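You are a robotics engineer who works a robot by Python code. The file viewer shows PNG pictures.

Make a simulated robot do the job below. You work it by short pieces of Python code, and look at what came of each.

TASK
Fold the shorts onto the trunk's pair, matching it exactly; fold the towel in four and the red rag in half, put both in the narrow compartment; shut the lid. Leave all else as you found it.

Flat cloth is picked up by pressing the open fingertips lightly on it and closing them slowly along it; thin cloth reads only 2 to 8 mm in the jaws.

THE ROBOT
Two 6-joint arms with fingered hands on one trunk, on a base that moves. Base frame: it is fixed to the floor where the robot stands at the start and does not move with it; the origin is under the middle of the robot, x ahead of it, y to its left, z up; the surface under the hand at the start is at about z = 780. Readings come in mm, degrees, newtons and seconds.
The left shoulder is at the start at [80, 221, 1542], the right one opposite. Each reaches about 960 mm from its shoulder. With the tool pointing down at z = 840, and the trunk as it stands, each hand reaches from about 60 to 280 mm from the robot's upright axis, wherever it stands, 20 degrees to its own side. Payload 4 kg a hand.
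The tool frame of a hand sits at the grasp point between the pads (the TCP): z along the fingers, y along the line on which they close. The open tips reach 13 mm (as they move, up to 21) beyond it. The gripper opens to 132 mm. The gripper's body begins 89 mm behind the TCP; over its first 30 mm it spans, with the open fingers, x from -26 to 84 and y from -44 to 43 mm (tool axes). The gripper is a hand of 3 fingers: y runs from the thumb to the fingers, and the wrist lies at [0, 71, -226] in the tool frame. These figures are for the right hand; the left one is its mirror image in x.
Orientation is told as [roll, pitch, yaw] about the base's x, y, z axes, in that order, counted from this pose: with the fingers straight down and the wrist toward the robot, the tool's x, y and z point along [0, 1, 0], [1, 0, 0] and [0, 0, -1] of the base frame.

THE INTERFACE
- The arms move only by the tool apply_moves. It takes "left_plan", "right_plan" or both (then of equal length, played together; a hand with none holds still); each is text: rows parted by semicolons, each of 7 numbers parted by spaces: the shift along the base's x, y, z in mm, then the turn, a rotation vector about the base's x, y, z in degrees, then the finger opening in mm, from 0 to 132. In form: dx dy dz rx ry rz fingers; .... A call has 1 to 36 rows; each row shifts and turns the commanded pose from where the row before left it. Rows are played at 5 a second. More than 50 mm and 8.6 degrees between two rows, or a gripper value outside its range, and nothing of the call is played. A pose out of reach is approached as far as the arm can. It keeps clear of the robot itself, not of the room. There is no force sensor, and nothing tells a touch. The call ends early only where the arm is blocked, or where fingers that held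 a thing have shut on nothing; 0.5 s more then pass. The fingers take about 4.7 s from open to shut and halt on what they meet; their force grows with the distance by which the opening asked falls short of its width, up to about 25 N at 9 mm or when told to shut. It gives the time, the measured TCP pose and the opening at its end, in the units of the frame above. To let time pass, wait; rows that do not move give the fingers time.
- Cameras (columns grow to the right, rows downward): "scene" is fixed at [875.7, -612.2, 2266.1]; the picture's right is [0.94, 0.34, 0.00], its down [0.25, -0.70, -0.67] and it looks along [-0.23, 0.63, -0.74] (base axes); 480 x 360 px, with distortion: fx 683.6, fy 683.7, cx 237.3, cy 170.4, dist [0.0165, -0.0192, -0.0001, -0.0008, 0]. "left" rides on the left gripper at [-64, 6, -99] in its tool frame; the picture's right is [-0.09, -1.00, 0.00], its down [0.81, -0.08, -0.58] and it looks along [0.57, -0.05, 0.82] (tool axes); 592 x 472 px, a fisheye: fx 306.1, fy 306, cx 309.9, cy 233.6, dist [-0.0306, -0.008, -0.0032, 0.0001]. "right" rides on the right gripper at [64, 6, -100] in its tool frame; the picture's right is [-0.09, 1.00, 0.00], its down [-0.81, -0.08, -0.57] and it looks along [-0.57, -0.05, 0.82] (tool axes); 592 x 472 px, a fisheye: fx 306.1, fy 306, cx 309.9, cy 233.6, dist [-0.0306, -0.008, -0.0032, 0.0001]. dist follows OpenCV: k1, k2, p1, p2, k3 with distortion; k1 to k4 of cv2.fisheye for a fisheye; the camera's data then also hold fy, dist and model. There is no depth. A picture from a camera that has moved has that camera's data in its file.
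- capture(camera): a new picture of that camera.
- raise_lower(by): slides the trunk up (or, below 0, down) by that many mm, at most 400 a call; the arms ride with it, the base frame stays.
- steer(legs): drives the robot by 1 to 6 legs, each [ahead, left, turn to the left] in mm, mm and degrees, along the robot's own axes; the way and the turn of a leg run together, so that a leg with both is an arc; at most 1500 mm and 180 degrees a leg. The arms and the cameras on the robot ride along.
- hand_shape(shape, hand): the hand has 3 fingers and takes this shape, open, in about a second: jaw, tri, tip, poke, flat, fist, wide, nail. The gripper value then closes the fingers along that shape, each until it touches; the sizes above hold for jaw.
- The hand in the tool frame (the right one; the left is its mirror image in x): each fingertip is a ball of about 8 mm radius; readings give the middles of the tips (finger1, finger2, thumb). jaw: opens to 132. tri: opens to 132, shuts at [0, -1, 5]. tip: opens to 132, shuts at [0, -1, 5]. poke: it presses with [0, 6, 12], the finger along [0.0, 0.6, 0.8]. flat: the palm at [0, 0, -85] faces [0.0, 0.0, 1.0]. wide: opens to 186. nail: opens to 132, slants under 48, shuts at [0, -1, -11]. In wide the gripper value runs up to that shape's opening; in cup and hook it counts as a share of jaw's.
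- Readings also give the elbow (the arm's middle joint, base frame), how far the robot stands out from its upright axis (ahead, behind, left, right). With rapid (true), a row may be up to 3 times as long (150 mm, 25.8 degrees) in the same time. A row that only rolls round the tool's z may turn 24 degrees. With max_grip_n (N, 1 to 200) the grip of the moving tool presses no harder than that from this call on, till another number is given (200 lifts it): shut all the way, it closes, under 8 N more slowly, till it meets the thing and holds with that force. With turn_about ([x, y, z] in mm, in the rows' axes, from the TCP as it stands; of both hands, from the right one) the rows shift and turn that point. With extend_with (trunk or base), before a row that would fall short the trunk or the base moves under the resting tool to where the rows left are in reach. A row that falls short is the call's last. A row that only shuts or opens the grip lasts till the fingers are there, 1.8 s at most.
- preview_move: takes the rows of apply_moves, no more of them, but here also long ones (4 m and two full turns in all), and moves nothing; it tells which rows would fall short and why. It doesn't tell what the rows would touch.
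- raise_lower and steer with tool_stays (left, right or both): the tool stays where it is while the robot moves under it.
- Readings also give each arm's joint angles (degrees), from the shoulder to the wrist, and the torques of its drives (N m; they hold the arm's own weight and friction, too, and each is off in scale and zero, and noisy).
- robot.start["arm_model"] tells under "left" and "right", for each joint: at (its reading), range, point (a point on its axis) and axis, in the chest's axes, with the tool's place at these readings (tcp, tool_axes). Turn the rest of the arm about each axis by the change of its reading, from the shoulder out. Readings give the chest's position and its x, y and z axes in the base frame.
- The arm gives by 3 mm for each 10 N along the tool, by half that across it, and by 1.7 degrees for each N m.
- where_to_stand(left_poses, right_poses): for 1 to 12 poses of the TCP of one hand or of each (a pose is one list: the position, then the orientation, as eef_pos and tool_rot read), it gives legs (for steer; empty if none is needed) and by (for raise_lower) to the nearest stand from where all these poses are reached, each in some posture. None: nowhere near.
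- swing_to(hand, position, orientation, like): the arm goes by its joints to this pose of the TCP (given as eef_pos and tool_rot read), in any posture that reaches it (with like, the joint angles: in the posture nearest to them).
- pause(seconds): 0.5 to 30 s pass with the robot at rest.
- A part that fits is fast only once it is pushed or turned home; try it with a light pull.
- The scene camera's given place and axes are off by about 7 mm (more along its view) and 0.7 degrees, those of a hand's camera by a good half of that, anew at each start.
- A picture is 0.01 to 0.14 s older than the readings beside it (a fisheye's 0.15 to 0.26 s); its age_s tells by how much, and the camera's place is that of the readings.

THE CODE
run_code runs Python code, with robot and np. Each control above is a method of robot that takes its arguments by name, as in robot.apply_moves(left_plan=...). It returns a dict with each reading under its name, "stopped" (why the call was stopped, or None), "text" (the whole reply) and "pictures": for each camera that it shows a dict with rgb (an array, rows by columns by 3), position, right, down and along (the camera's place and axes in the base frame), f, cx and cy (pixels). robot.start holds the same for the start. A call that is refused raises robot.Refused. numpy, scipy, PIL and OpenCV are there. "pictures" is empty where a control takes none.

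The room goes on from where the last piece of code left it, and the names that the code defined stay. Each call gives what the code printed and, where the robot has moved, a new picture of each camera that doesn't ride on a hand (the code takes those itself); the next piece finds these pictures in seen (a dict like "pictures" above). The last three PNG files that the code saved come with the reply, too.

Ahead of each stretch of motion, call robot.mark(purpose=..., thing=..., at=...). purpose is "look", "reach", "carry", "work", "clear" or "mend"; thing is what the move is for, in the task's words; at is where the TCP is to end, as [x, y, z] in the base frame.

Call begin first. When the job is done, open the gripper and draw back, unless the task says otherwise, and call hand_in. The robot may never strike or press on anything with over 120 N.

Request:
begin()

```text
The code runs in /workdir/runs/start0.
time: 0.0
left_eef_pos: [728.4, 221.6, 1011.0]
left_tool_rot: [-0.1, -28.6, 0.0]
left_grip_width: 132.0
left_shape: jaw
left_fingertips: [[-12.3, 74.4, 5.6], [11.9, 73.8, 5.5], [-0.5, -75.0, 3.8]]
left_joint angles: [0.0, 36.7, 0.0, 56.6, 0.0, -104.5, 0.0]
left_joint torques: [-2.03, 21.65, -0.29, 3.52, -0.14, -0.12, 0.09]
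left_elbow: [334.0, 221.0, 1264.0]
right_eef_pos: [562.2, 78.9, 985.9]
right_tool_rot: [-0.1, 0.1, -0.1]
right_grip_width: 132.0
right_shape: jaw
right_fingertips: [[11.8, 73.7, 5.2], [-11.5, 74.1, 4.5], [0.0, -75.6, 4.1]]
right_joint angles: [-28.6, 45.3, 0.0, 35.7, 19.9, -115.8, 31.7]
right_joint torques: [0.54, 24.47, 0.32, 6.62, 0.23, -0.01, 0.28]
right_elbow: [337.0, -81.0, 1305.0]
trunk travel left (down, up): [-794.0, 46.0]
robot x, y, heading: [0.5, -0.2, -0.1]
stands out: [810.0, 290.0, 290.0, 320.0]
chest position: [5.4, 1.4, 1541.7]
chest axes: [[1.0, 0.0, -0.0035], [0.0, 1.0, -0.0009], [0.0035, 0.0009, 1.0]]
at 0 s; pictures: scene
```

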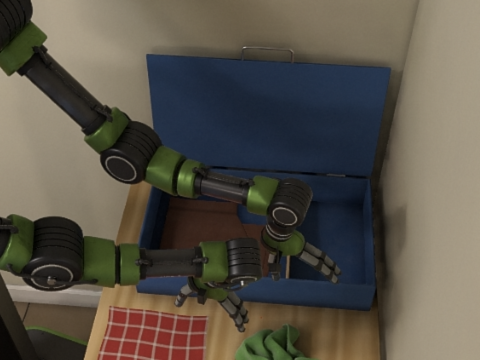

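```python
import numpy as np, cv2, json
from PIL import Image
print(robot.start.keys())
for k,v in robot.start.items():
    if k not in ('pictures','text'): print(k, v)
P={}
for c in ['scene','left','right']:
    r=robot.capture(camera=c)
    p=r['pictures'][c]; P[c]=p
    print(c,{k:v for k,v in p.items() if k!='rgb'})
    im=Image.fromarray(p['rgb']); im=im.resize((im.width*2,im.height*2),Image.LANCZOS); im.save(f'{c}0.png')
```

```text
dict_keys(['stopped', 'text', 'time', 'left_eef_pos', 'left_tool_rot', 'left_grip_width', 'left_shape', 'left_fingertips', 'left_joint angles', 'left_joint torques', 'left_elbow', 'right_eef_pos', 'right_tool_rot', 'right_grip_width', 'right_shape', 'right_fingertips', 'right_joint angles', 'right_joint torques', 'right_elbow', 'trunk travel left (down, up)', 'robot x, y, heading', 'stands out', 'chest position', 'chest axes', 'pictures', 'arm_model'])
stopped None
time 0.0
left_eef_pos [728.4, 221.6, 1011.0]
left_tool_rot [-0.1, -28.6, 0.0]
left_grip_width 132.0
left_shape jaw
left_fingertips [[-12.3, 74.4, 5.6], [11.9, 73.8, 5.5], [-0.5, -75.0, 3.8]]
left_joint angles [0.0, 36.7, 0.0, 56.6, 0.0, -104.5, 0.0]
left_joint torques [-2.03, 21.65, -0.29, 3.52, -0.14, -0.12, 0.09]
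left_elbow [334.0, 221.0, 1264.0]
right_eef_pos [562.2, 78.9, 985.9]
right_tool_rot [-0.1, 0.1, -0.1]
right_grip_width 132.0
right_shape jaw
right_fingertips [[11.8, 73.7, 5.2], [-11.5, 74.1, 4.5], [0.0, -75.6, 4.1]]
right_joint angles [-28.6, 45.3, 0.0, 35.7, 19.9, -115.8, 31.7]
right_joint torques [0.54, 24.47, 0.32, 6.62, 0.23, -0.01, 0.28]
right_elbow [337.0, -81.0, 1305.0]
trunk travel left (down, up) [-794.0, 46.0]
robot x, y, heading [0.5, -0.2, -0.1]
stands out [810.0, 290.0, 290.0, 320.0]
chest position [5.4, 1.4, 1541.7]
chest axes [[1.0, 0.0, -0.0035], [0.0, 1.0, -0.0009], [0.0035, 0.0009, 1.0]]
arm_model {'left': {'at': [0.0, 36.69, 0.0, 56.62, 0.01, -104.52, 0.0], 'range': [[-107.0, 107.0], [-66.0, 124.0], [0.0, 0.0], [2.0, 147.0], [-164.0, 164.0], [-115.0, 115.0], [-172.0, 172.0]], 'point': [[74.2, 219.4, 104.2], [74.6, 219.5, 0.6], [142.1, 219.5, -89.4], [330.0, 219.7, -276.5], [441.6, 219.7, -307.7], [673.7, 219.7, -293.4], [660.4, 219.7, -362.1]], 'axis': [[-0.0035, -0.0009, 1.0], [-0.0001, -1.0, -0.0009], [0.0, 0.0, 0.0], [-0.0001, -1.0, -0.0009], [-0.9981, 0.0001, -0.0613], [-0.0001, -1.0, -0.0007], [0.1909, -0.0007, 0.9816]], 'slides': [False, False, False, False, False, False, False], 'tcp': [721.3, 219.8, -525.0], 'tool_axes': [[0.0, 1.0, 0.0007], [0.8746, -0.0004, 0.4848], [0.4848, 0.0006, -0.8746]]}, 'right': {'at': [-28.57, 45.28, 0.0, 35.7, 19.93, -115.8, 31.73], 'range': [[-107.0, 107.0], [-66.0, 124.0], [0.0, 0.0], [2.0, 147.0], [-164.0, 164.0], [-115.0, 115.0], [-172.0, 172.0]], 'point': [[74.2, -222.3, 103.8], [74.6, -222.2, 0.2], [145.0, -183.9, -78.7], [332.8, -81.8, -235.7], [422.7, -32.9, -289.9], [624.6, 77.0, -325.6], [579.9, 77.1, -379.5]], 'axis': [[0.0035, 0.0009, -1.0], [0.4783, -0.8782, 0.0009], [0.0, 0.0, 0.0], [0.4783, -0.8782,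 0.0009], [0.8679, 0.4725, -0.1533], [0.4039, -0.8509, -0.336], [-0.6381, 0.0011, -0.7699]], 'slides': [False, False, False, False, False, False, False], 'tcp': [555.2, 77.2, -551.6], 'tool_axes': [[0.0013, 1.0, 0.0004], [1.0, -0.0013, 0.0061], [0.0061, 0.0004, -1.0]]}}
scene {'position': array([ 875.7, -612.2, 2266.1]), 'right': array([0.9391, 0.3435, 0.    ]), 'down': array([ 0.2547, -0.6963, -0.6711]), 'along': array([-0.2305,  0.6302, -0.7414]), 'f': 683.6, 'cx': 237.3, 'cy': 170.4, 'fy': 683.7, 'dist': array([ 0.0165, -0.0192, -0.0001, -0.0008,  0.    ]), 'model': 'radial', 'age_s': 0.037}
left {'position': array([ 686.1,  157.7, 1100.2]), 'right': array([-0.8743, -0.0928, -0.4764]), 'down': array([-0.3416,  0.815 ,  0.4681]), 'along': array([ 0.3448,  0.5719, -0.7442]), 'f': 306.1, 'cx': 309.9, 'cy': 233.6, 'fy': 306.0, 'dist': array([-0.0306, -0.008 , -0.0032,  0.0001]), 'model': 'fisheye', 'age_s': 0.196}
right {'position': array([ 567.8,  143.9, 1086.3]), 'right': array([ 0.9956, -0.0942, -0.0011]), 'down': array([-0.0763, -0.8138,  0.5761]), 'along': array([-0.0551, -0.5734, -0.8174]), 'f': 306.1, 'cx': 309.9, 'cy': 233.6, 'fy': 306.0, 'dist': array([-0.0306, -0.008 , -0.0032,  0.0001]), 'model': 'fisheye', 'age_s': 0.252}
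at 0 s; pictures: scene0.png, left0.png, right0.png
```

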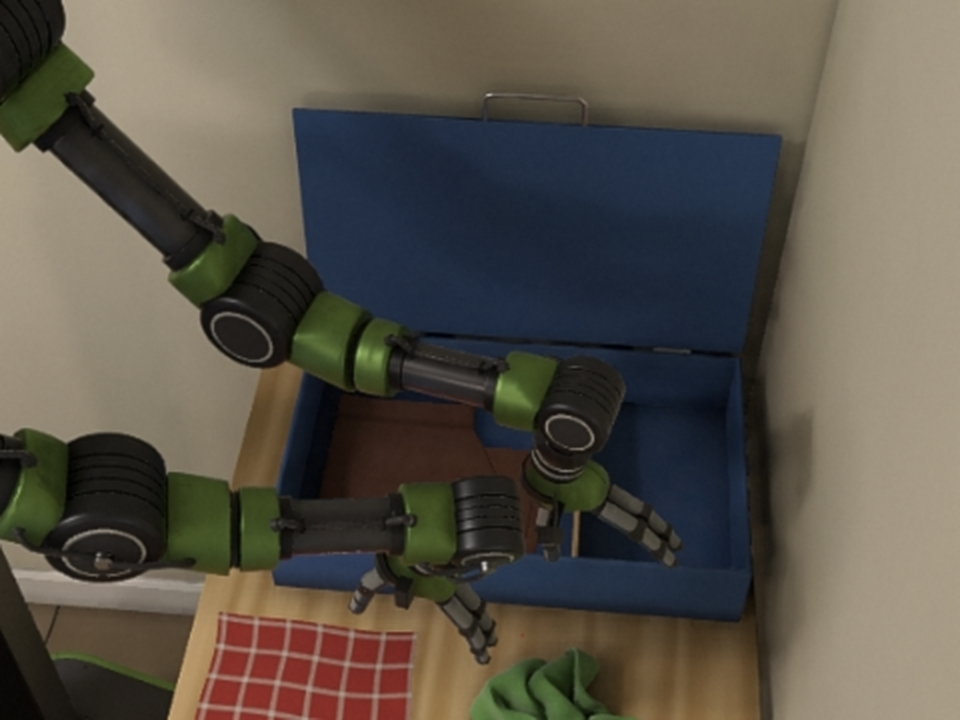

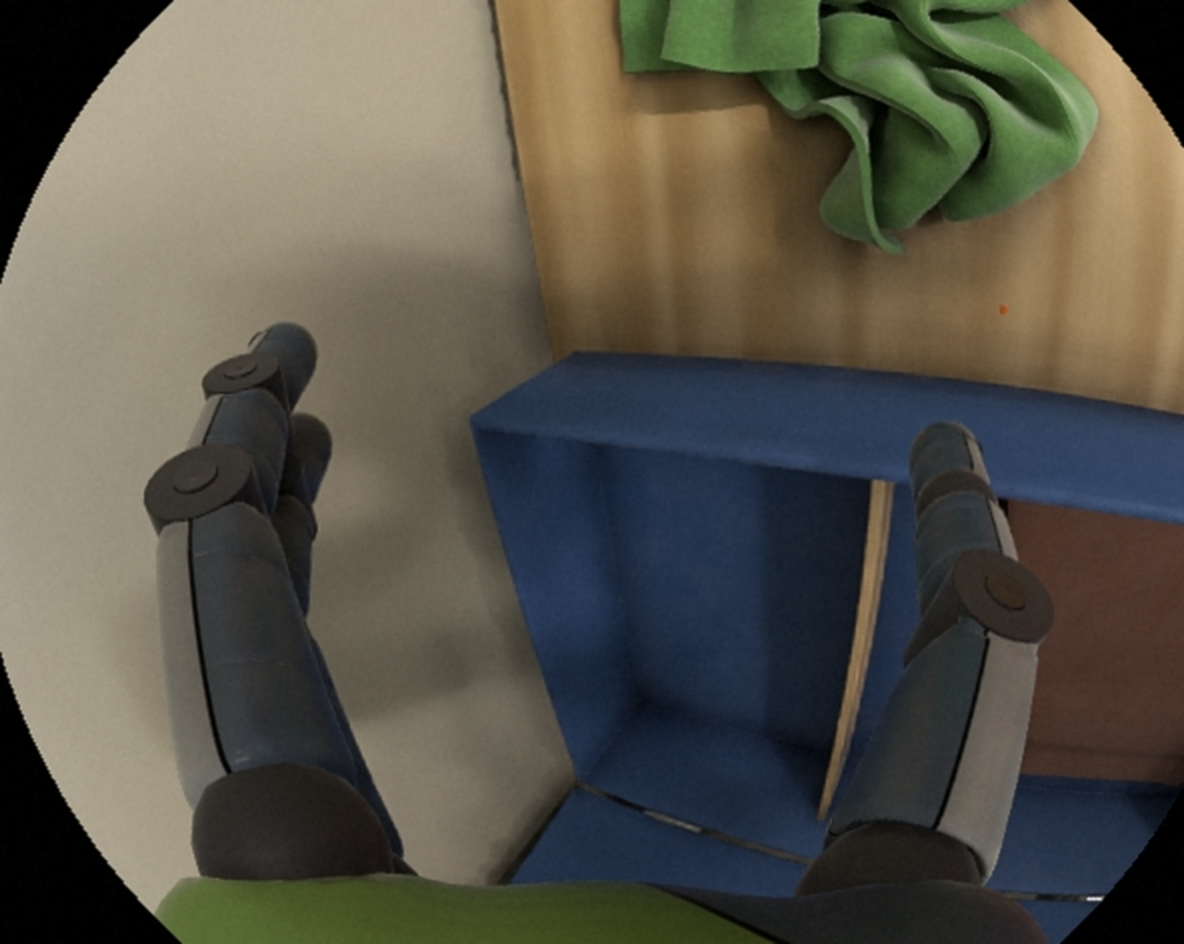

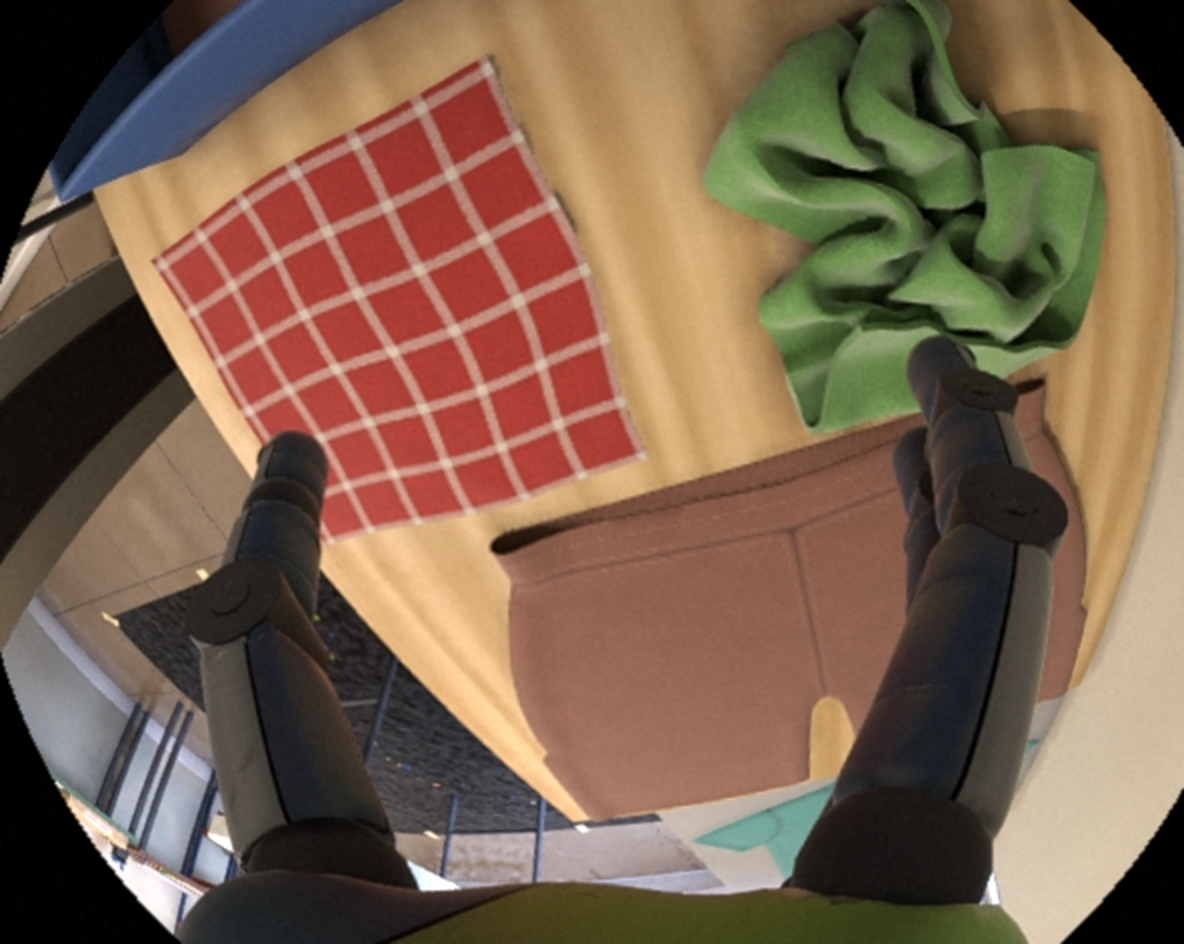

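```python
def ray(p,uv):
    uv=np.array(uv,float).reshape(-1,1,2)
    K=np.array([[p['f'],0,p['cx']],[0,p['fy'],p['cy']],[0,0,1]])
    if p['model']=='fisheye':
        xd=(uv[:,0,0]-p['cx'])/p['f']; yd=(uv[:,0,1]-p['cy'])/p['fy']
        td=np.hypot(xd,yd); t=td.copy(); k=p['dist']
        for _ in range(30):
            f=t*(1+k[0]*t**2+k[1]*t**4+k[2]*t**6+k[3]*t**8)-td
            df=1+3*k[0]*t**2+5*k[1]*t**4+7*k[2]*t**6+9*k[3]*t**8
            t-=f/df
        s=np.sin(t)/np.maximum(td,1e-9)
        d=np.stack([xd*s,yd*s,np.cos(t)],1)
    else:
        n=cv2.undistortPoints(uv,K,np.array(p['dist'],float))[:,0]
        d=np.c_[n,np.ones(len(n))]
    R=np.array([p['right'],p['down'],p['along']])
    d=d@R
    return d/np.linalg.norm(d,axis=1)[:,None]
def hit(p,uv,z=780):
    d=ray(p,uv); o=np.array(p['position'])
    t=(z-o[2])/d[:,2]
    return o+d*t[:,None]
def proj(p,X):
    X=np.array(X,float).reshape(-1,3)
    R=np.array([p['right'],p['down'],p['along']])
    c=(X-np.array(p['position']))@R.T
    k=p['dist']
    if p['model']=='fisheye':
        r=np.hypot(c[:,0],c[:,1]); t=np.arctan2(r,c[:,2])
        td=t*(1+k[0]*t**2+k[1]*t**4+k[2]*t**6+k[3]*t**8)
        s=td/np.maximum(r,1e-9)
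        uv=np.c_[c[:,0]*s*p['f']+p['cx'],c[:,1]*s*p['fy']+p['cy']]
        uv[t>1.4]=-1e3
        return uv
    x=c[:,0]/c[:,2]; y=c[:,1]/c[:,2]; r2=x*x+y*y
    g=1+k[0]*r2+k[1]*r2**2+k[4]*r2**3
    xd=x*g+2*k[2]*x*y+k[3]*(r2+2*x*x); yd=y*g+k[2]*(r2+2*y*y)+2*k[3]*x*y
    return np.c_[xd*p['f']+p['cx'],yd*p['fy']+p['cy']]
def tri(obs):
    A=np.zeros((3,3)); b=np.zeros(3); L=[]
    for p,uv in obs:
        d=ray(p,uv)[0]; o=np.array(p['position']); M=np.eye(3)-np.outer(d,d)
        A+=M; b+=M@o; L.append((M,o))
    X=np.linalg.solve(A,b)
    return X.round(1),[round(float(np.linalg.norm(M@(X-o))),1) for M,o in L]
def ortho(p,name,xr=(250,1000),yr=(-700,500),z=780,s=1.0,grid=50,pts=None):
    # picture: up = +x, left = +y
    xs=np.arange(xr[1],xr[0],-1/s); ys=np.arange(yr[1],yr[0],-1/s)
    Y,X=np.meshgrid(ys,xs)
    uv=proj(p,np.c_[X.ravel(),Y.ravel(),np.full(X.size,z)]).astype(np.float32)
    im=cv2.remap(p['rgb'],uv[:,0].reshape(X.shape),uv[:,1].reshape(X.shape),cv2.INTER_CUBIC)
    im=np.ascontiguousarray(im); ov=im.copy()
    if grid:
        for x in range(int(np.ceil(xr[0]/grid))*grid,int(xr[1]),grid):
            r=int(round((xr[1]-x)*s)); cv2.line(ov,(0,r),(im.shape[1],r),(255,255,255),1)
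        for y in range(int(np.ceil(yr[0]/grid))*grid,int(yr[1]),grid):
            c=int(round((yr[1]-y)*s)); cv2.line(ov,(c,0),(c,im.shape[0]),(255,255,255),1)
        im=cv2.addWeighted(im,0.75,ov,0.25,0)
        for x in range(int(np.ceil(xr[0]/grid))*grid,int(xr[1]),grid):
            r=int(round((xr[1]-x)*s)); cv2.putText(im,str(x),(2,r-2),0,0.4,(255,255,0),1)
        for y in range(int(np.ceil(yr[0]/grid))*grid,int(yr[1]),grid):
            c=int(round((yr[1]-y)*s)); cv2.putText(im,str(y),(c+2,12),0,0.4,(0,255,255),1)
    if pts is not None:
        for q in pts: cv2.circle(im,(int(round((yr[1]-q[1])*s)),int(round((xr[1]-q[0])*s))),3,(255,0,255),-1)
    if name: Image.fromarray(im).save(name)
    return im
ortho(P['scene'],'o_s.png',xr=(150,1000),yr=(-700,700),s=0.9)
ortho(P['right'],'o_r.png',xr=(150,1000),yr=(-800,600),s=0.9)
ortho(P['left'],'o_l.png',xr=(150,1000),yr=(-700,700),s=0.9)
```

```text
at 0 s; pictures: o_s.png, o_r.png, o_l.png
```

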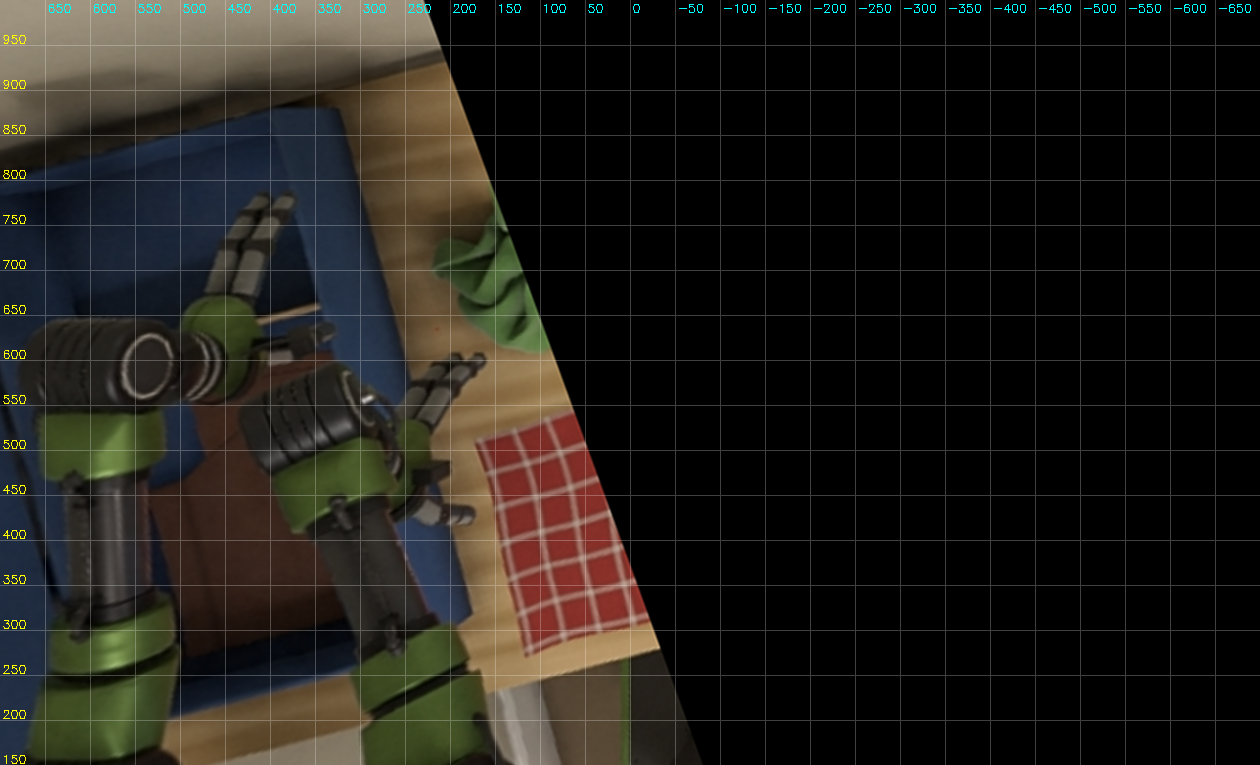

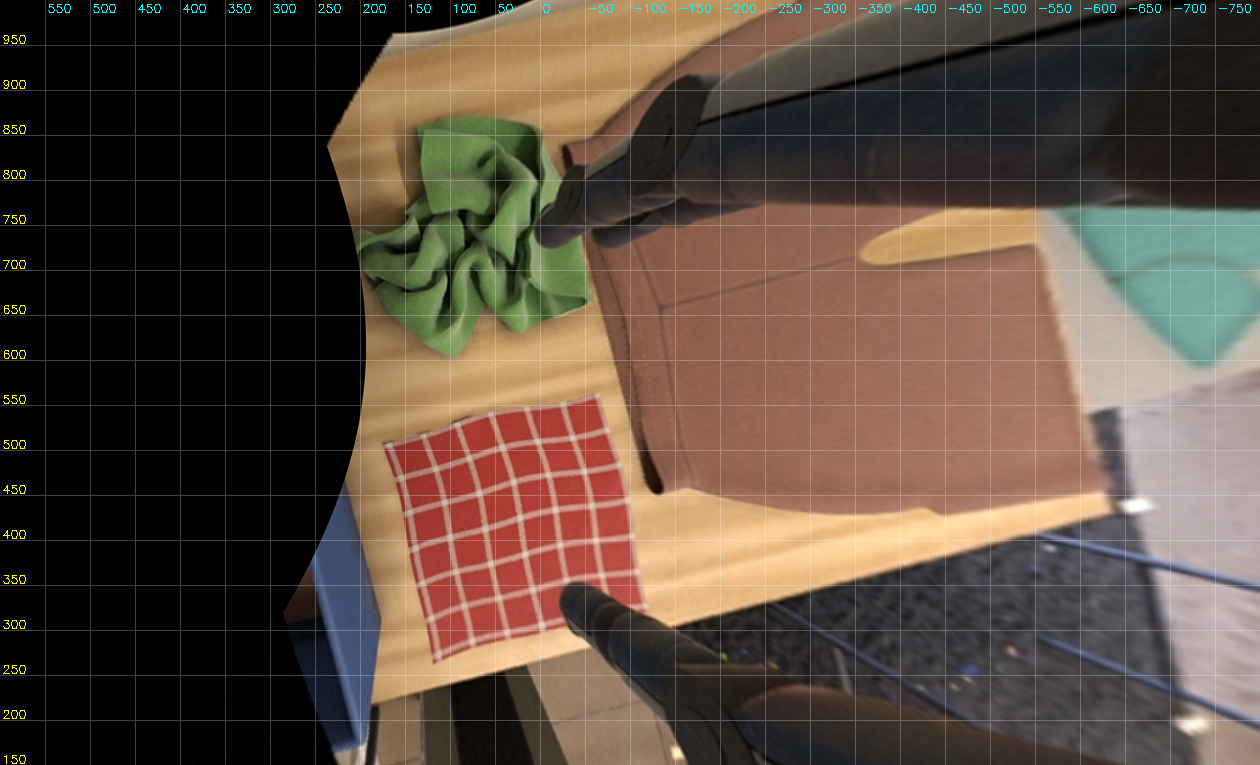

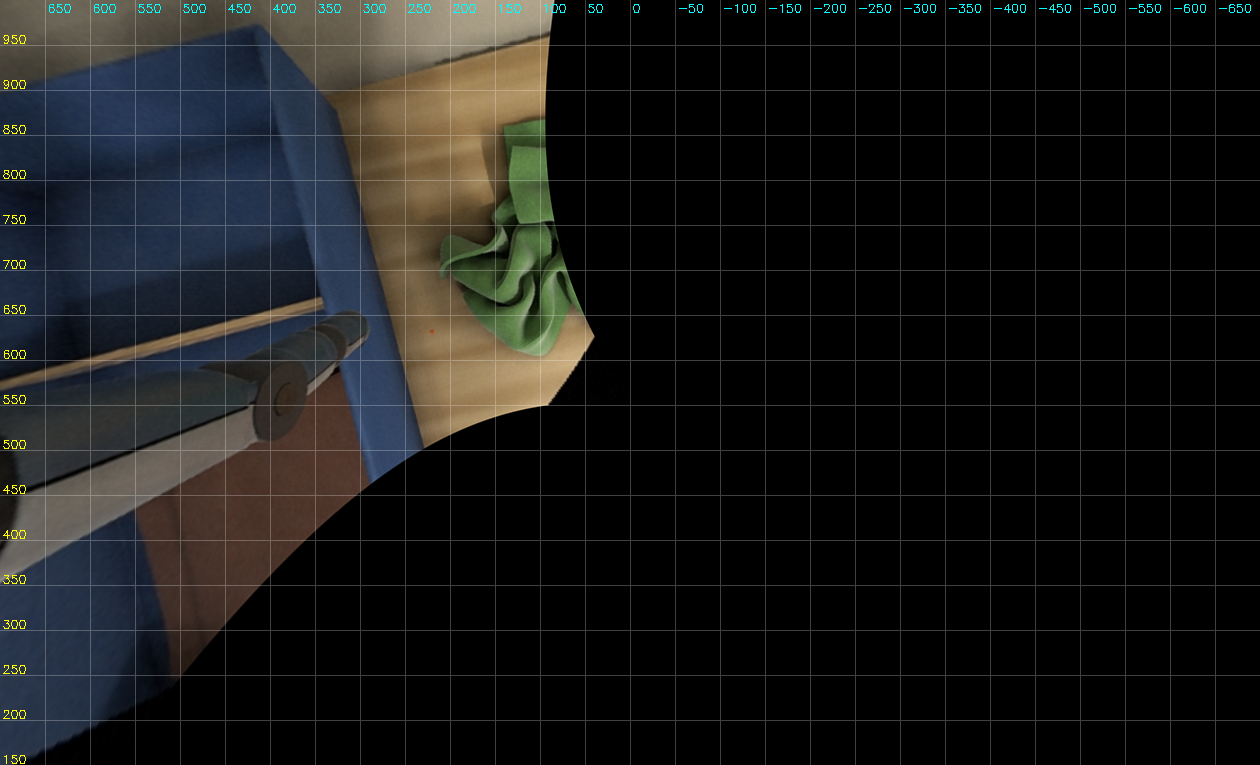

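```python
def crop(p,box,name,s=4,gain=1.0,gamma=1.0):
    im=p['rgb'][box[1]:box[3],box[0]:box[2]].astype(float)/255
    im=(np.clip(im*gain,0,1)**gamma*255).astype(np.uint8)
    im=cv2.resize(im,None,fx=s,fy=s,interpolation=cv2.INTER_CUBIC)
    for x in range((box[0]//20+1)*20,box[2],20):
        c=int((x-box[0]+.5)*s); cv2.line(im,(c,0),(c,8),(255,255,0),1); cv2.putText(im,str(x),(c-10,20),0,0.35,(255,255,0),1)
    for y in range((box[1]//20+1)*20,box[3],20):
        r=int((y-box[1]+.5)*s); cv2.line(im,(0,r),(8,r),(255,255,0),1); cv2.putText(im,str(y),(10,r+4),0,0.35,(255,255,0),1)
    if name: Image.fromarray(im).save(name)
    return im
def avg(cam,n=6):
    ps=[robot.capture(camera=cam)['pictures'][cam] for _ in range(n)]
    p=dict(ps[-1]); p['rgb']=np.mean([q['rgb'] for q in ps],0).round().astype(np.uint8); return p
S0=avg('scene'); L0=avg('left'); R0=avg('right')
crop(S0,(120,150,400,330),'c1.png',s=5,gain=1.5,gamma=0.8)
crop(S0,(120,30,400,200),'c2.png',s=5,gain=1.3,gamma=0.8)
crop(L0,(220,150,592,472),'c3.png',s=3.5,gain=1.5,gamma=0.8)
```

```text
at 0 s; pictures: c1.png, c2.png, c3.png
```

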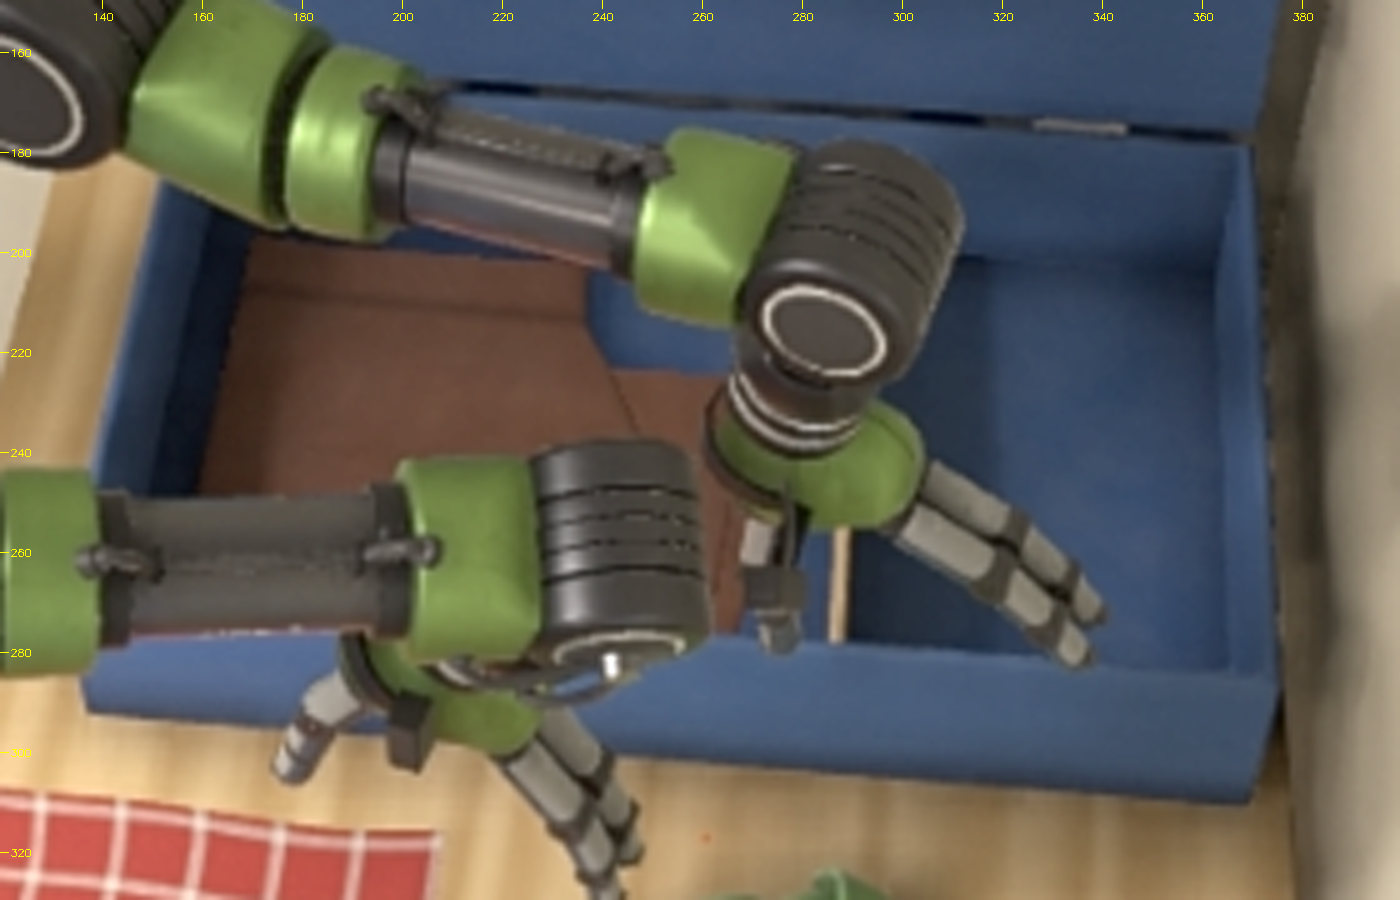

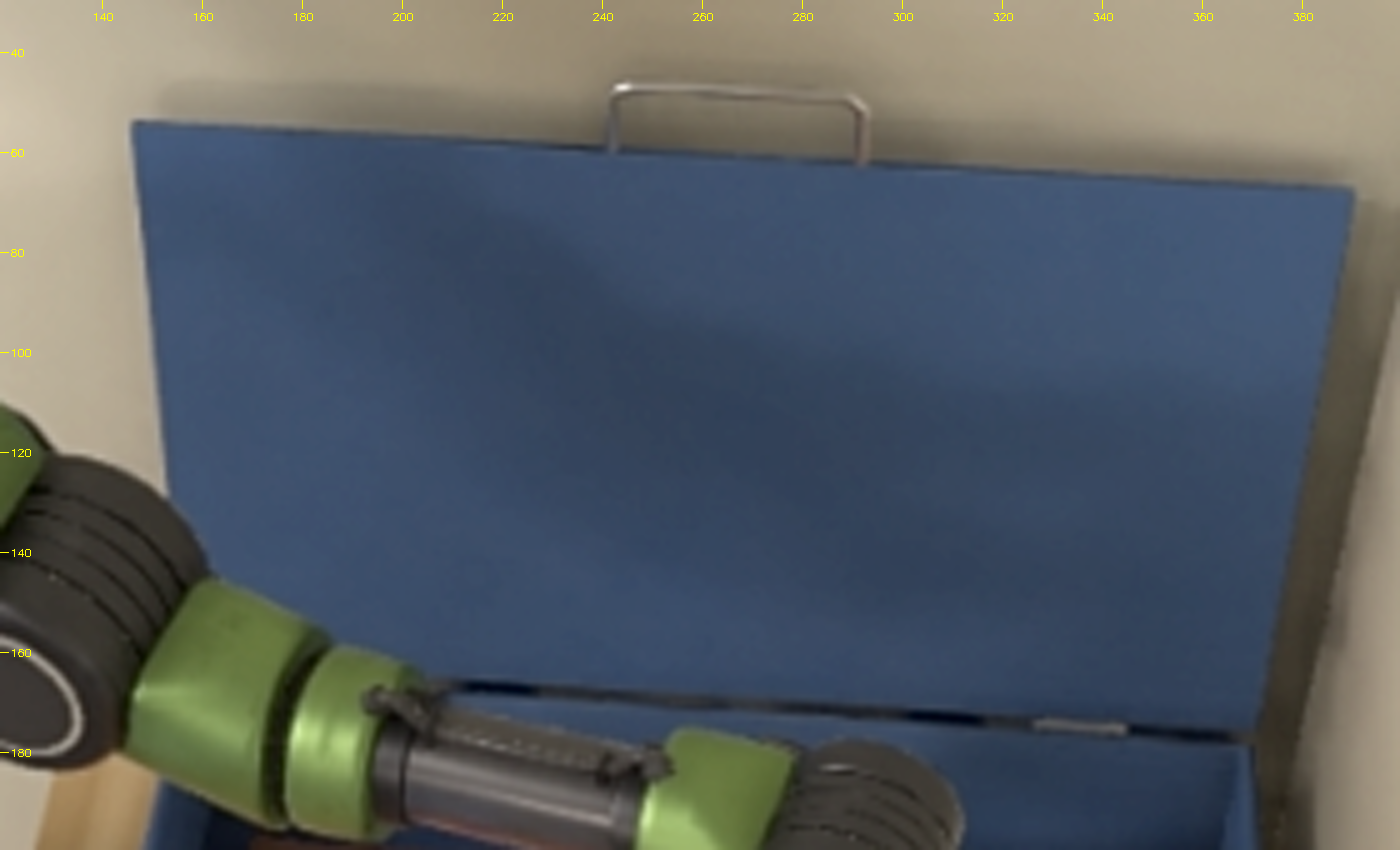

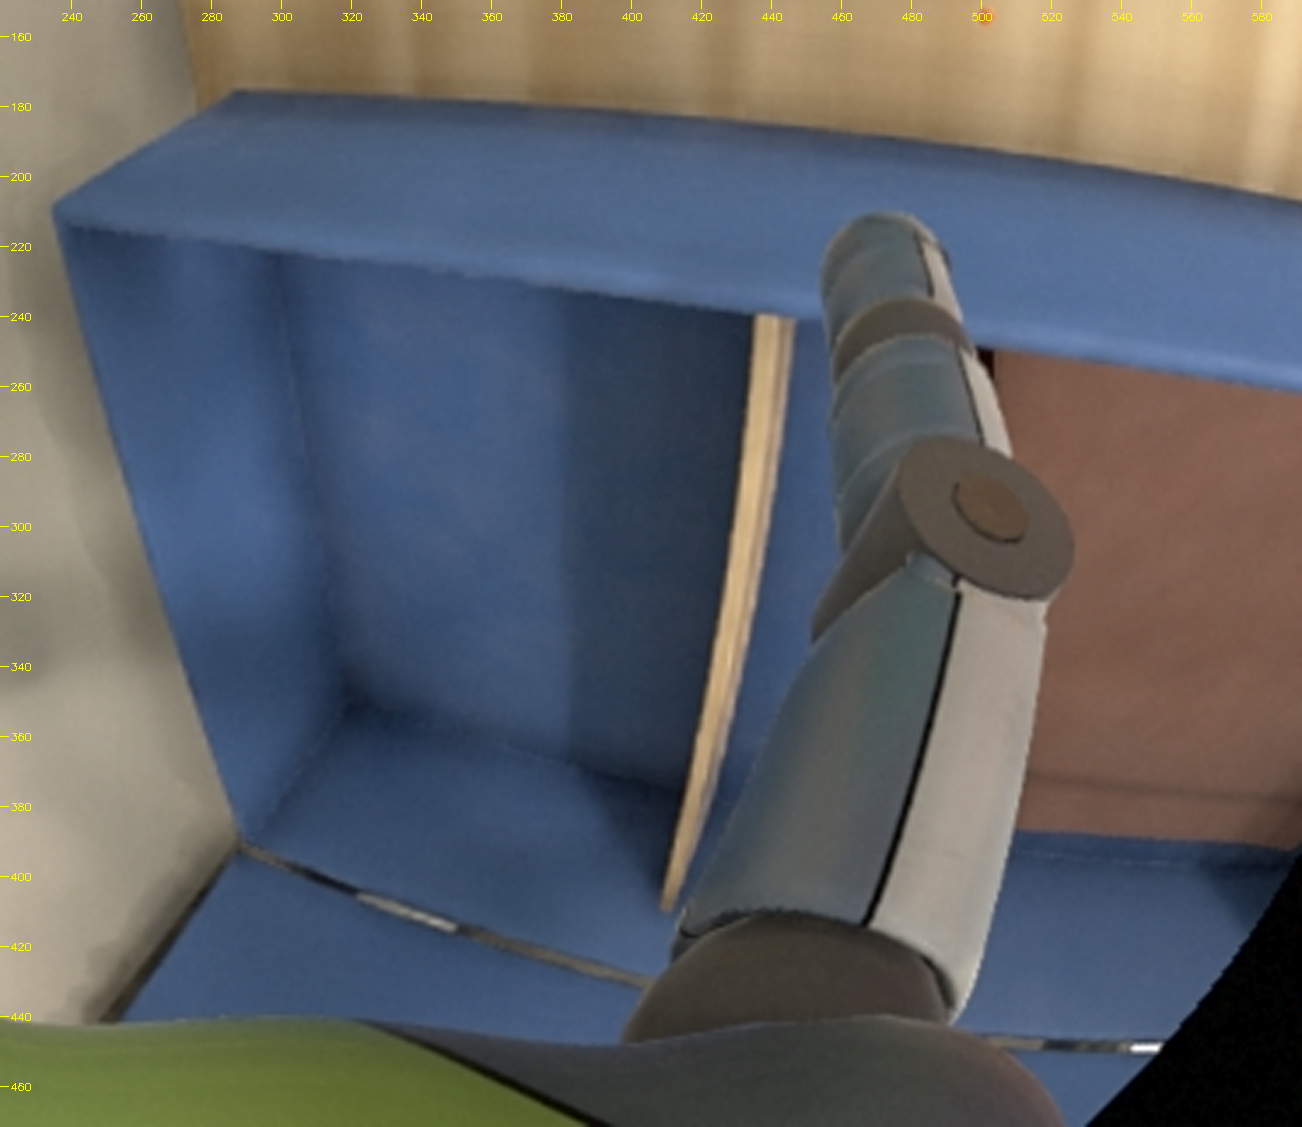

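```python
print('far right bottom',tri([(S0,(369,310)),(L0,(287,175.5))]))
print('far right top',tri([(S0,(375.5,285.5)),(L0,(234.5,209))]))
print('far left top',tri([(S0,(369.5,178.5)),(L0,(288,391))]))
print('far left inner bottom',tri([(S0,(362,203)),(L0,(318,351))]))
print('red dot',tri([(S0,(260.5,317)),(L0,(501,154.5))]))
print('hinge',tri([(S0,(335.5,174.7)),(L0,(336,410))]))
print('rag corner',tri([(S0,(207,316)),(R0,(245,27))]))
print('rag corner2',tri([(S0,(110,306.5)),(R0,(76,130))]))
print('trunk near bottom',tri([(S0,(137,292)),(R0,(31,99))]))
A=np.radians(14.6)
def uv_(X):
    X=np.array(X,float).reshape(-1,3); c,s=np.cos(A),np.sin(A)
    return np.c_[X[:,0]*c+X[:,1]*s,-X[:,0]*s+X[:,1]*c,X[:,2]].round(1)
print('front edge', hit(S0,[(100,305),(83,359),(130,184)]).round(1), hit(R0,[(47,97),(100,205),(165,287),(290,409)]).round(1))
print('back edge',hit(L0,[(246,5),(259,90),(276,180)]).round(1))
print('trunk bottom edge',hit(S0,[(137,292),(369,310)]).round(1),hit(L0,[(287,175.5),(440,185),(590,206)]).round(1))
```

```text
far right bottom (array([879.7, 328.6, 776.1]), [0.4, 0.4])
far right top (array([879.1, 329.5, 884.8]), [0.1, 0.1])
far left top (array([790.4, 649.8, 893.3]), [1.4, 1.4])
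far left inner bottom (array([785.3, 645.8, 791.9]), [0.8, 0.8])
red dot (array([630.5, 223.5, 764.7]), [0.9, 0.9])
hinge (array([701.5, 631.5, 893.1]), [1.2, 1.2])
rag corner (array([507.2, 176.2, 772.8]), [0.5, 0.5])
rag corner2 (array([271.7, 116.6, 783. ]), [3.8, 3.8])
trunk near bottom (array([342.2, 151.9, 885.3]), [30.2, 30.2])
front edge [[248.3 110.1 780. ]
 [279.1 -32.7 780. ]
 [141.8 495.3 780. ]] [[ 219.6  183.3  780. ]
 [ 260.8    4.8  780. ]
 [ 311.3 -151.7  780. ]
 [ 442.8 -623.2  780. ]]
back edge [[960.5  97.5 780. ]
 [928.9 217.3 780. ]
 [894.6 338.6 780. ]]
trunk bottom edge [[318.2 175.4 780. ]
 [879.6 325.6 780. ]] [[877.5 326.9 780. ]
 [686.4 277.  780. ]
 [504.9 228.8 780. ]]
at 0 s; pictures: none, as the robot has not moved
```

```python
A=np.radians(15.0)
crop(S0,(0,220,160,360),'c1.png',s=6,gain=1.8,gamma=0.7)
crop(R0,(0,60,300,472),'c2.png',s=2.6,gain=1.5,gamma=0.7)
crop(R0,(220,160,592,472),'c3.png',s=3.5,gain=1.1,gamma=0.9)
print('baseboard',uv_(hit(S0,[(5,301),(95,309)],0)))
for z in (100,200,300): print('base',z,hit(S0,[(27,327),(45,328),(85,343)],z).round(0))
print('lid top', [uv_(hit(S0,[(146,54),(390,67.5)],z)) for z in (1200,1215,1230)])
print('model',uv_(hit(S0,[(170,197),(237,203),(236.5,214),(242,224),(262,225),(160,248),(267,275)],805)))
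print('trunk',uv_([[879.7,328.6,776],[879.1,329.5,885],[790.4,649.8,893],[785.3,645.8,792]]),uv_(hit(S0,[(136,285),(152,186),(287,277),(287,256)],887)))
```

```text
baseboard [[-314.9  479.2    0. ]
 [  33.4  474.8    0. ]]
base 100 [[-239.  273.  100.]
 [-177.  291.  100.]
 [ -17.  288.  100.]]
base 200 [[-187.  232.  200.]
 [-129.  250.  200.]
 [  25.  246.  200.]]
base 300 [[-136.  191.  300.]
 [ -80.  208.  300.]
 [  66.  205.  300.]]
lid top [array([[ 341.4,  511.4, 1200. ],
       [ 942. ,  512.4, 1200. ]]), array([[ 346.3,  492.7, 1215. ],
       [ 938.4,  493.7, 1215. ]]), array([[ 351.1,  474. , 1230. ],
       [ 934.8,  475. , 1230. ]])]
model [[392.4 383.1 805. ]
 [580.  378.1 805. ]
 [582.1 339.4 805. ]
 [600.  306.5 805. ]
 [653.8 307.9 805. ]
 [393.2 208.9 805. ]
 [676.7 150.2 805. ]]
trunk [[934.8  89.7 776. ]
 [934.4  90.7 885. ]
 [931.6 423.1 893. ]
 [925.7 420.5 792. ]] [[370.9  40.7 887. ]
 [355.3 349.3 887. ]
 [725.1  94.4 887. ]
 [722.7 155.1 887. ]]
at 0 s; pictures: c1.png, c2.png, c3.png
```

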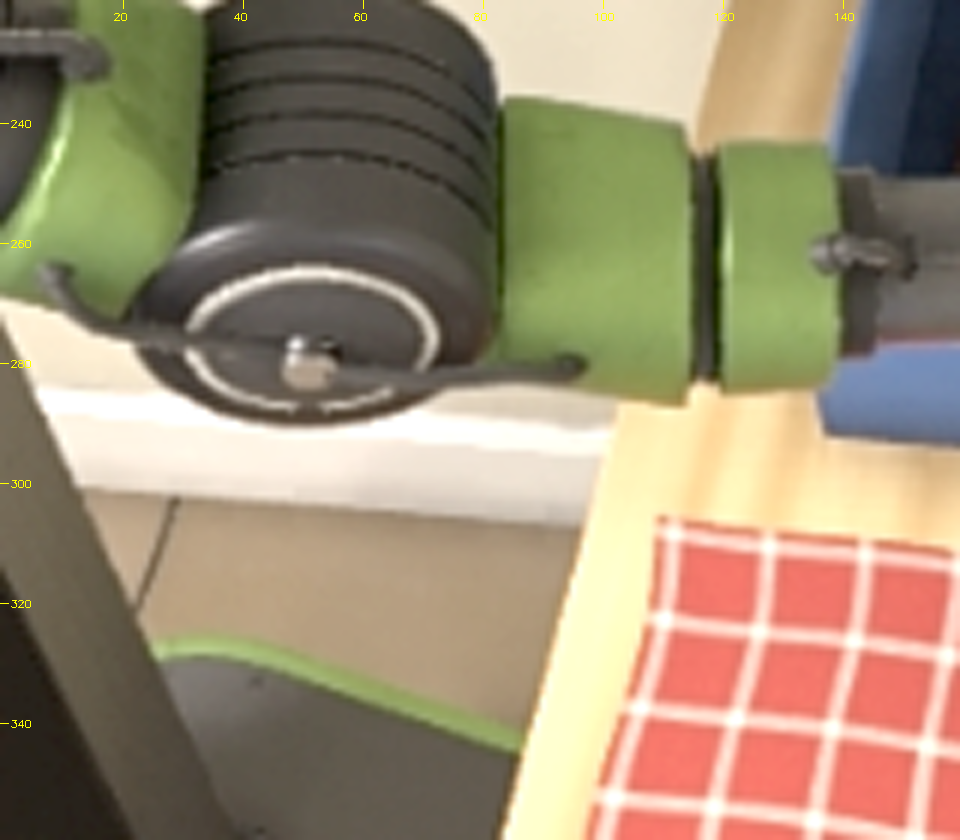

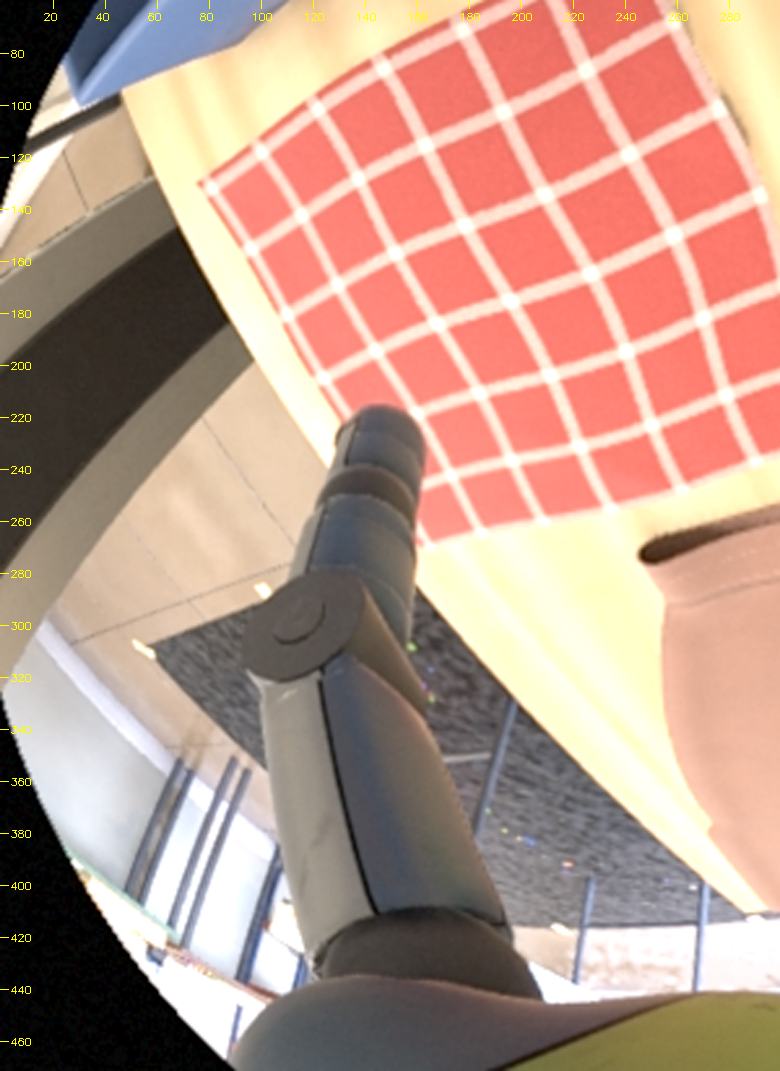

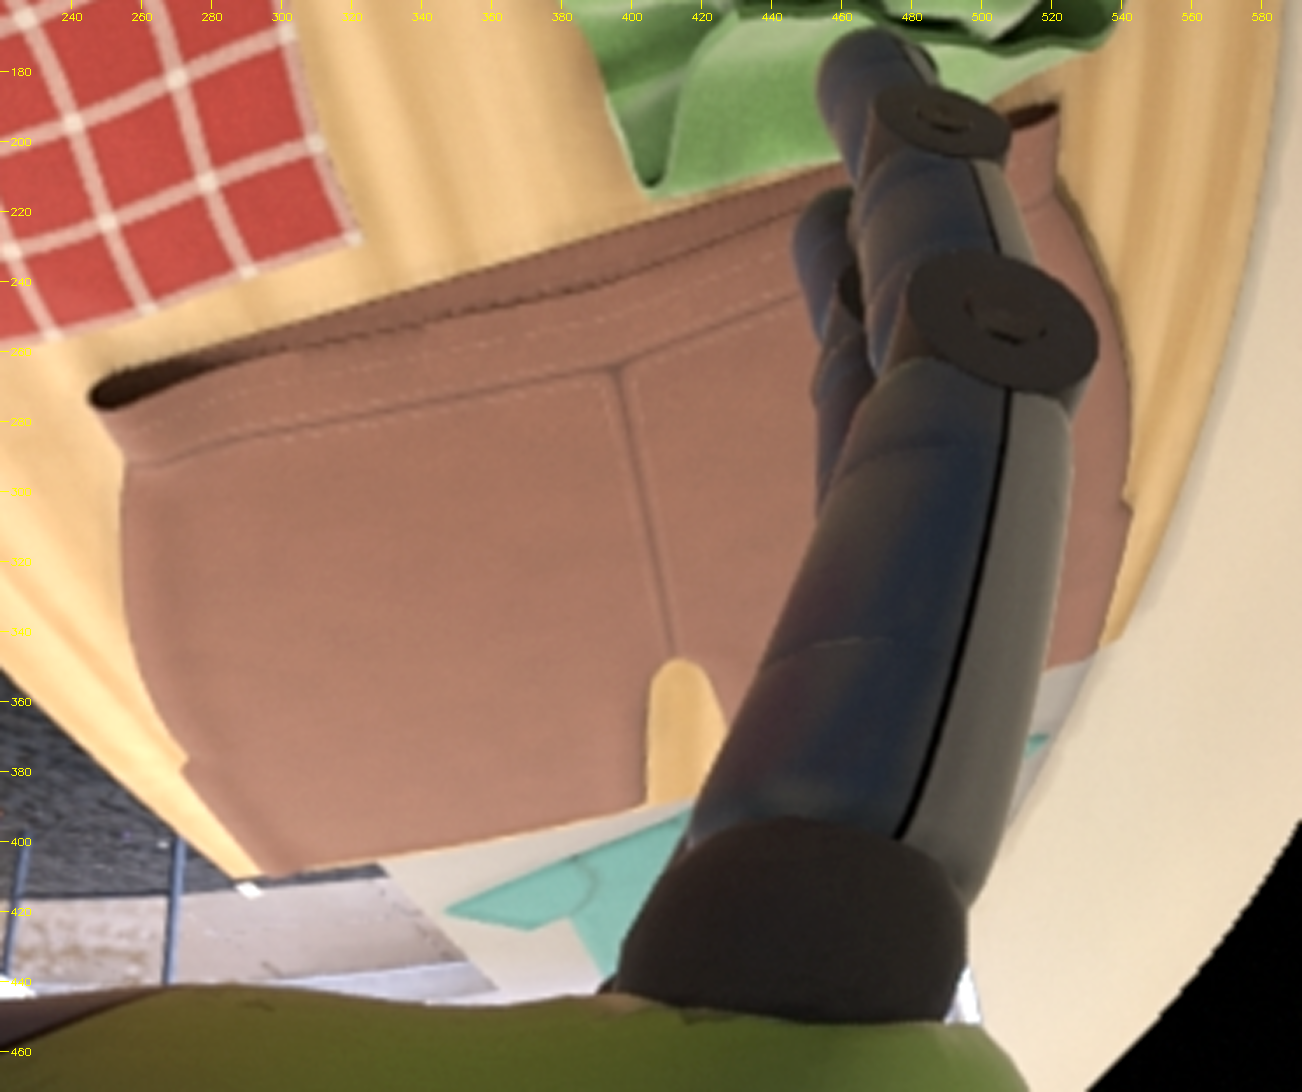

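```python
from scipy.spatial.transform import Rotation as Rot, Slerp
from scipy.optimize import least_squares
R00=np.array([[0,1,0],[1,0,0],[0,0,-1.]]).T
def Rz(d): return Rot.from_euler('z',d,degrees=True).as_matrix()
def Ry(d): return Rot.from_euler('y',d,degrees=True).as_matrix()
def Rx(d): return Rot.from_euler('x',d,degrees=True).as_matrix()
AD=15.0; TW=Rz(AD)   # table frame -> base frame
def W(p): return TW@np.array(p,float)
def T(p): return TW.T@np.array(p,float)
def rpy2R(r): return Rot.from_euler('xyz',r,degrees=True).as_matrix()@R00
def R2rpy(R): return Rot.from_matrix(R@R00.T).as_euler('xyz',degrees=True)
def ori(yaw=0,pitch=0,roll=0):  # table frame orientation
    return Rz(yaw)@Ry(pitch)@Rx(roll)@R00
AM=robot.start['arm_model']
def fk(h,q):
    m=AM[h]; R=np.eye(3); t=np.zeros(3); pts=[]
    for i in range(7):
        p=np.array(m['point'][i]); pts.append(R@p+t)
        if i==2: continue
        a=np.array(m['axis'][i]); a=a/np.linalg.norm(a)
        Ri=Rot.from_rotvec(a*np.radians(q[i]-m['at'][i])).as_matrix()
        t=R@(p-Ri@p)+t; R=R@Ri
    return R@np.array(m['tcp'])+t, R@np.array(m['tool_axes']).T, pts
def chest(st):  # st=(u,v,heading in table frame,chest z)
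    Rc=Rz(st[2])@np.array(robot.start['chest axes']).T
    return np.array([st[0],st[1],0])+Rz(st[2])@np.array([4.9,1.6,0])+[0,0,st[3]],Rc
IDX=[0,1,3,4,5,6]
def ik(h,st,p,R,q0):
    c,Rc=chest(st); pc=Rc.T@(np.array(p)-c); Rl=Rc.T@R
    rg=np.array(AM[h]['range'])[IDX]; lo=rg[:,0]-1; hi=rg[:,1]+1; lo[2]=2
    def f(x):
        q=np.zeros(7); q[IDX]=x; P_,R_,_=fk(h,q)
        return np.r_[P_-pc,200*Rot.from_matrix(R_@Rl.T).as_rotvec()]
    s=least_squares(f,np.clip(np.array(q0)[IDX],lo+.01,hi-.01),bounds=(lo,hi),max_nfev=40)
    q=np.zeros(7); q[IDX]=s.x
    return q,np.linalg.norm(s.fun)
def armpts(h,st,q):
    c,Rc=chest(st); P_,R_,pts=fk(h,q)
    return [Rc@x+c for x in (pts[1],pts[3],pts[5],P_)]
Q0={h:np.array(robot.start[h+'_joint angles']) for h in('left','right')}
def tst(h,st,p,R,q0=None):
    q,e=ik(h,st,p,R,Q0[h] if q0 is None else q0); a=armpts(h,st,q)
    print(h,st,np.round(p),'err %.0f'%e,q[IDX].round(0),'elb',a[1].round(0),'wr',a[2].round(0)); return q
for st in [(0,-470,0,1400),(0,-470,0,1300),(120,-470,0,1400),(120,-470,0,1300),(200,-430,0,1400)]:
    tst('left',st,(415,-265,790),ori(0,0)); tst('right',st,(300,-690,790),ori(0,0))
    tst('left',st,(790,-265,810),ori(0,-30)); tst('right',st,(900,-690,810),ori(0,-40)); print()
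```

```text
left (0, -470, 0, 1400) [ 415 -265  790] err 63 [  -2.   -6.   97.    2. -116.    3.] elb [  81. -249. 1023.] wr [ 423. -264.  994.]
right (0, -470, 0, 1400) [ 300 -690  790] err 157 [  -0.   40.    2.    0. -116.    0.] elb [ 350. -690. 1138.] wr [ 552. -690.  859.]
left (0, -470, 0, 1400) [ 790 -265  810] err 23 [ -1.  55.  12.   0. -73.   1.] elb [ 407. -257. 1215.] wr [ 707. -264. 1045.]
right (0, -470, 0, 1400) [ 900 -690  810] err 82 [ -0.  55.  12.   0. -56.   0.] elb [ 407. -690. 1213.] wr [ 706. -690. 1043.]

left (0, -470, 0, 1300) [ 415 -265  790] err 109 [  -3.  -14.  119.    2. -116.    4.] elb [  23. -246.  928.] wr [ 364. -262.  975.]
right (0, -470, 0, 1300) [ 300 -690  790] err 221 [  -0.   44.    2.    0. -116.    0.] elb [ 366. -690. 1056.] wr [ 585. -689.  790.]
left (0, -470, 0, 1300) [ 790 -265  810] err 0 [ -1.  52.  34.   0. -96.   1.] elb [ 400. -257. 1102.] wr [ 738. -265. 1041.]
right (0, -470, 0, 1300) [ 900 -690  810] err 45 [ -0.  62.  12.   0. -67.   0.] elb [ 429. -690. 1158.] wr [ 747. -690. 1028.]

left (120, -470, 0, 1400) [ 415 -265  790] err 54 [  -4.  -24.  114.    3. -116.    5.] elb [  82. -241. 1042.] wr [ 423. -264. 1003.]
right (120, -470, 0, 1400) [ 300 -690  790] err 204 [  -0.   31.    2.    0. -116.    0.] elb [ 423. -690. 1097.] wr [ 575. -689.  788.]
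left (120, -470, 0, 1400) [ 790 -265  810] err 0 [  -2.   26.   64.    0. -100.    2.] elb [ 397. -255. 1079.] wr [ 738. -265. 1041.]
right (120, -470, 0, 1400) [ 900 -690  810] err 0 [ -0.  45.  28.   0. -73.   0.] elb [ 493. -690. 1163.] wr [ 809. -690. 1028.]

left (120, -470, 0, 1300) [ 415 -265  790] err 93 [  -5.  -33.  134.    3. -116.    6.] elb [  26. -235.  966.] wr [ 369. -262.  990.]
right (120, -470, 0, 1300) [ 300 -690  790] err 272 [  -0.   33.    2.    0. -116.    0.] elb [ 435. -689. 1006.] wr [ 599. -688.  703.]
left (120, -470, 0, 1300) [ 790 -265  810] err 1 [  -2.   26.   80.    0. -116.    2.] elb [ 399. -255.  980.] wr [ 738. -265. 1040.]
right (120, -470, 0, 1300) [ 900 -690  810] err 0 [ -0.  39.  57.  -0. -96.   0.] elb [ 465. -690. 1033.] wr [ 809. -690. 1028.]

left (200, -430, 0, 1400) [ 415 -265  790] err 36 [ -19.  -33.  120.   12. -116.   22.] elb [ 119. -155. 1064.] wr [ 441. -263. 1010.]
right (200, -430, 0, 1400) [ 300 -690  790] err 4 [  25.  -45.  126.  -17. -116.  -28.] elb [  65. -549. 1107.] wr [ 365. -691. 1016.]
left (200, -430, 0, 1400) [ 790 -265  810] err 0 [  -7.   12.   84.    1. -106.    7.] elb [ 397. -223. 1042.] wr [ 738. -265. 1041.]
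right (200, -430, 0, 1400) [ 900 -690  810] err 0 [  4.  25.  64.   0. -89.  -4.] elb [ 469. -665. 1075.] wr [ 809. -690. 1028.]
at 0 s; pictures: none, as the robot has not moved
```

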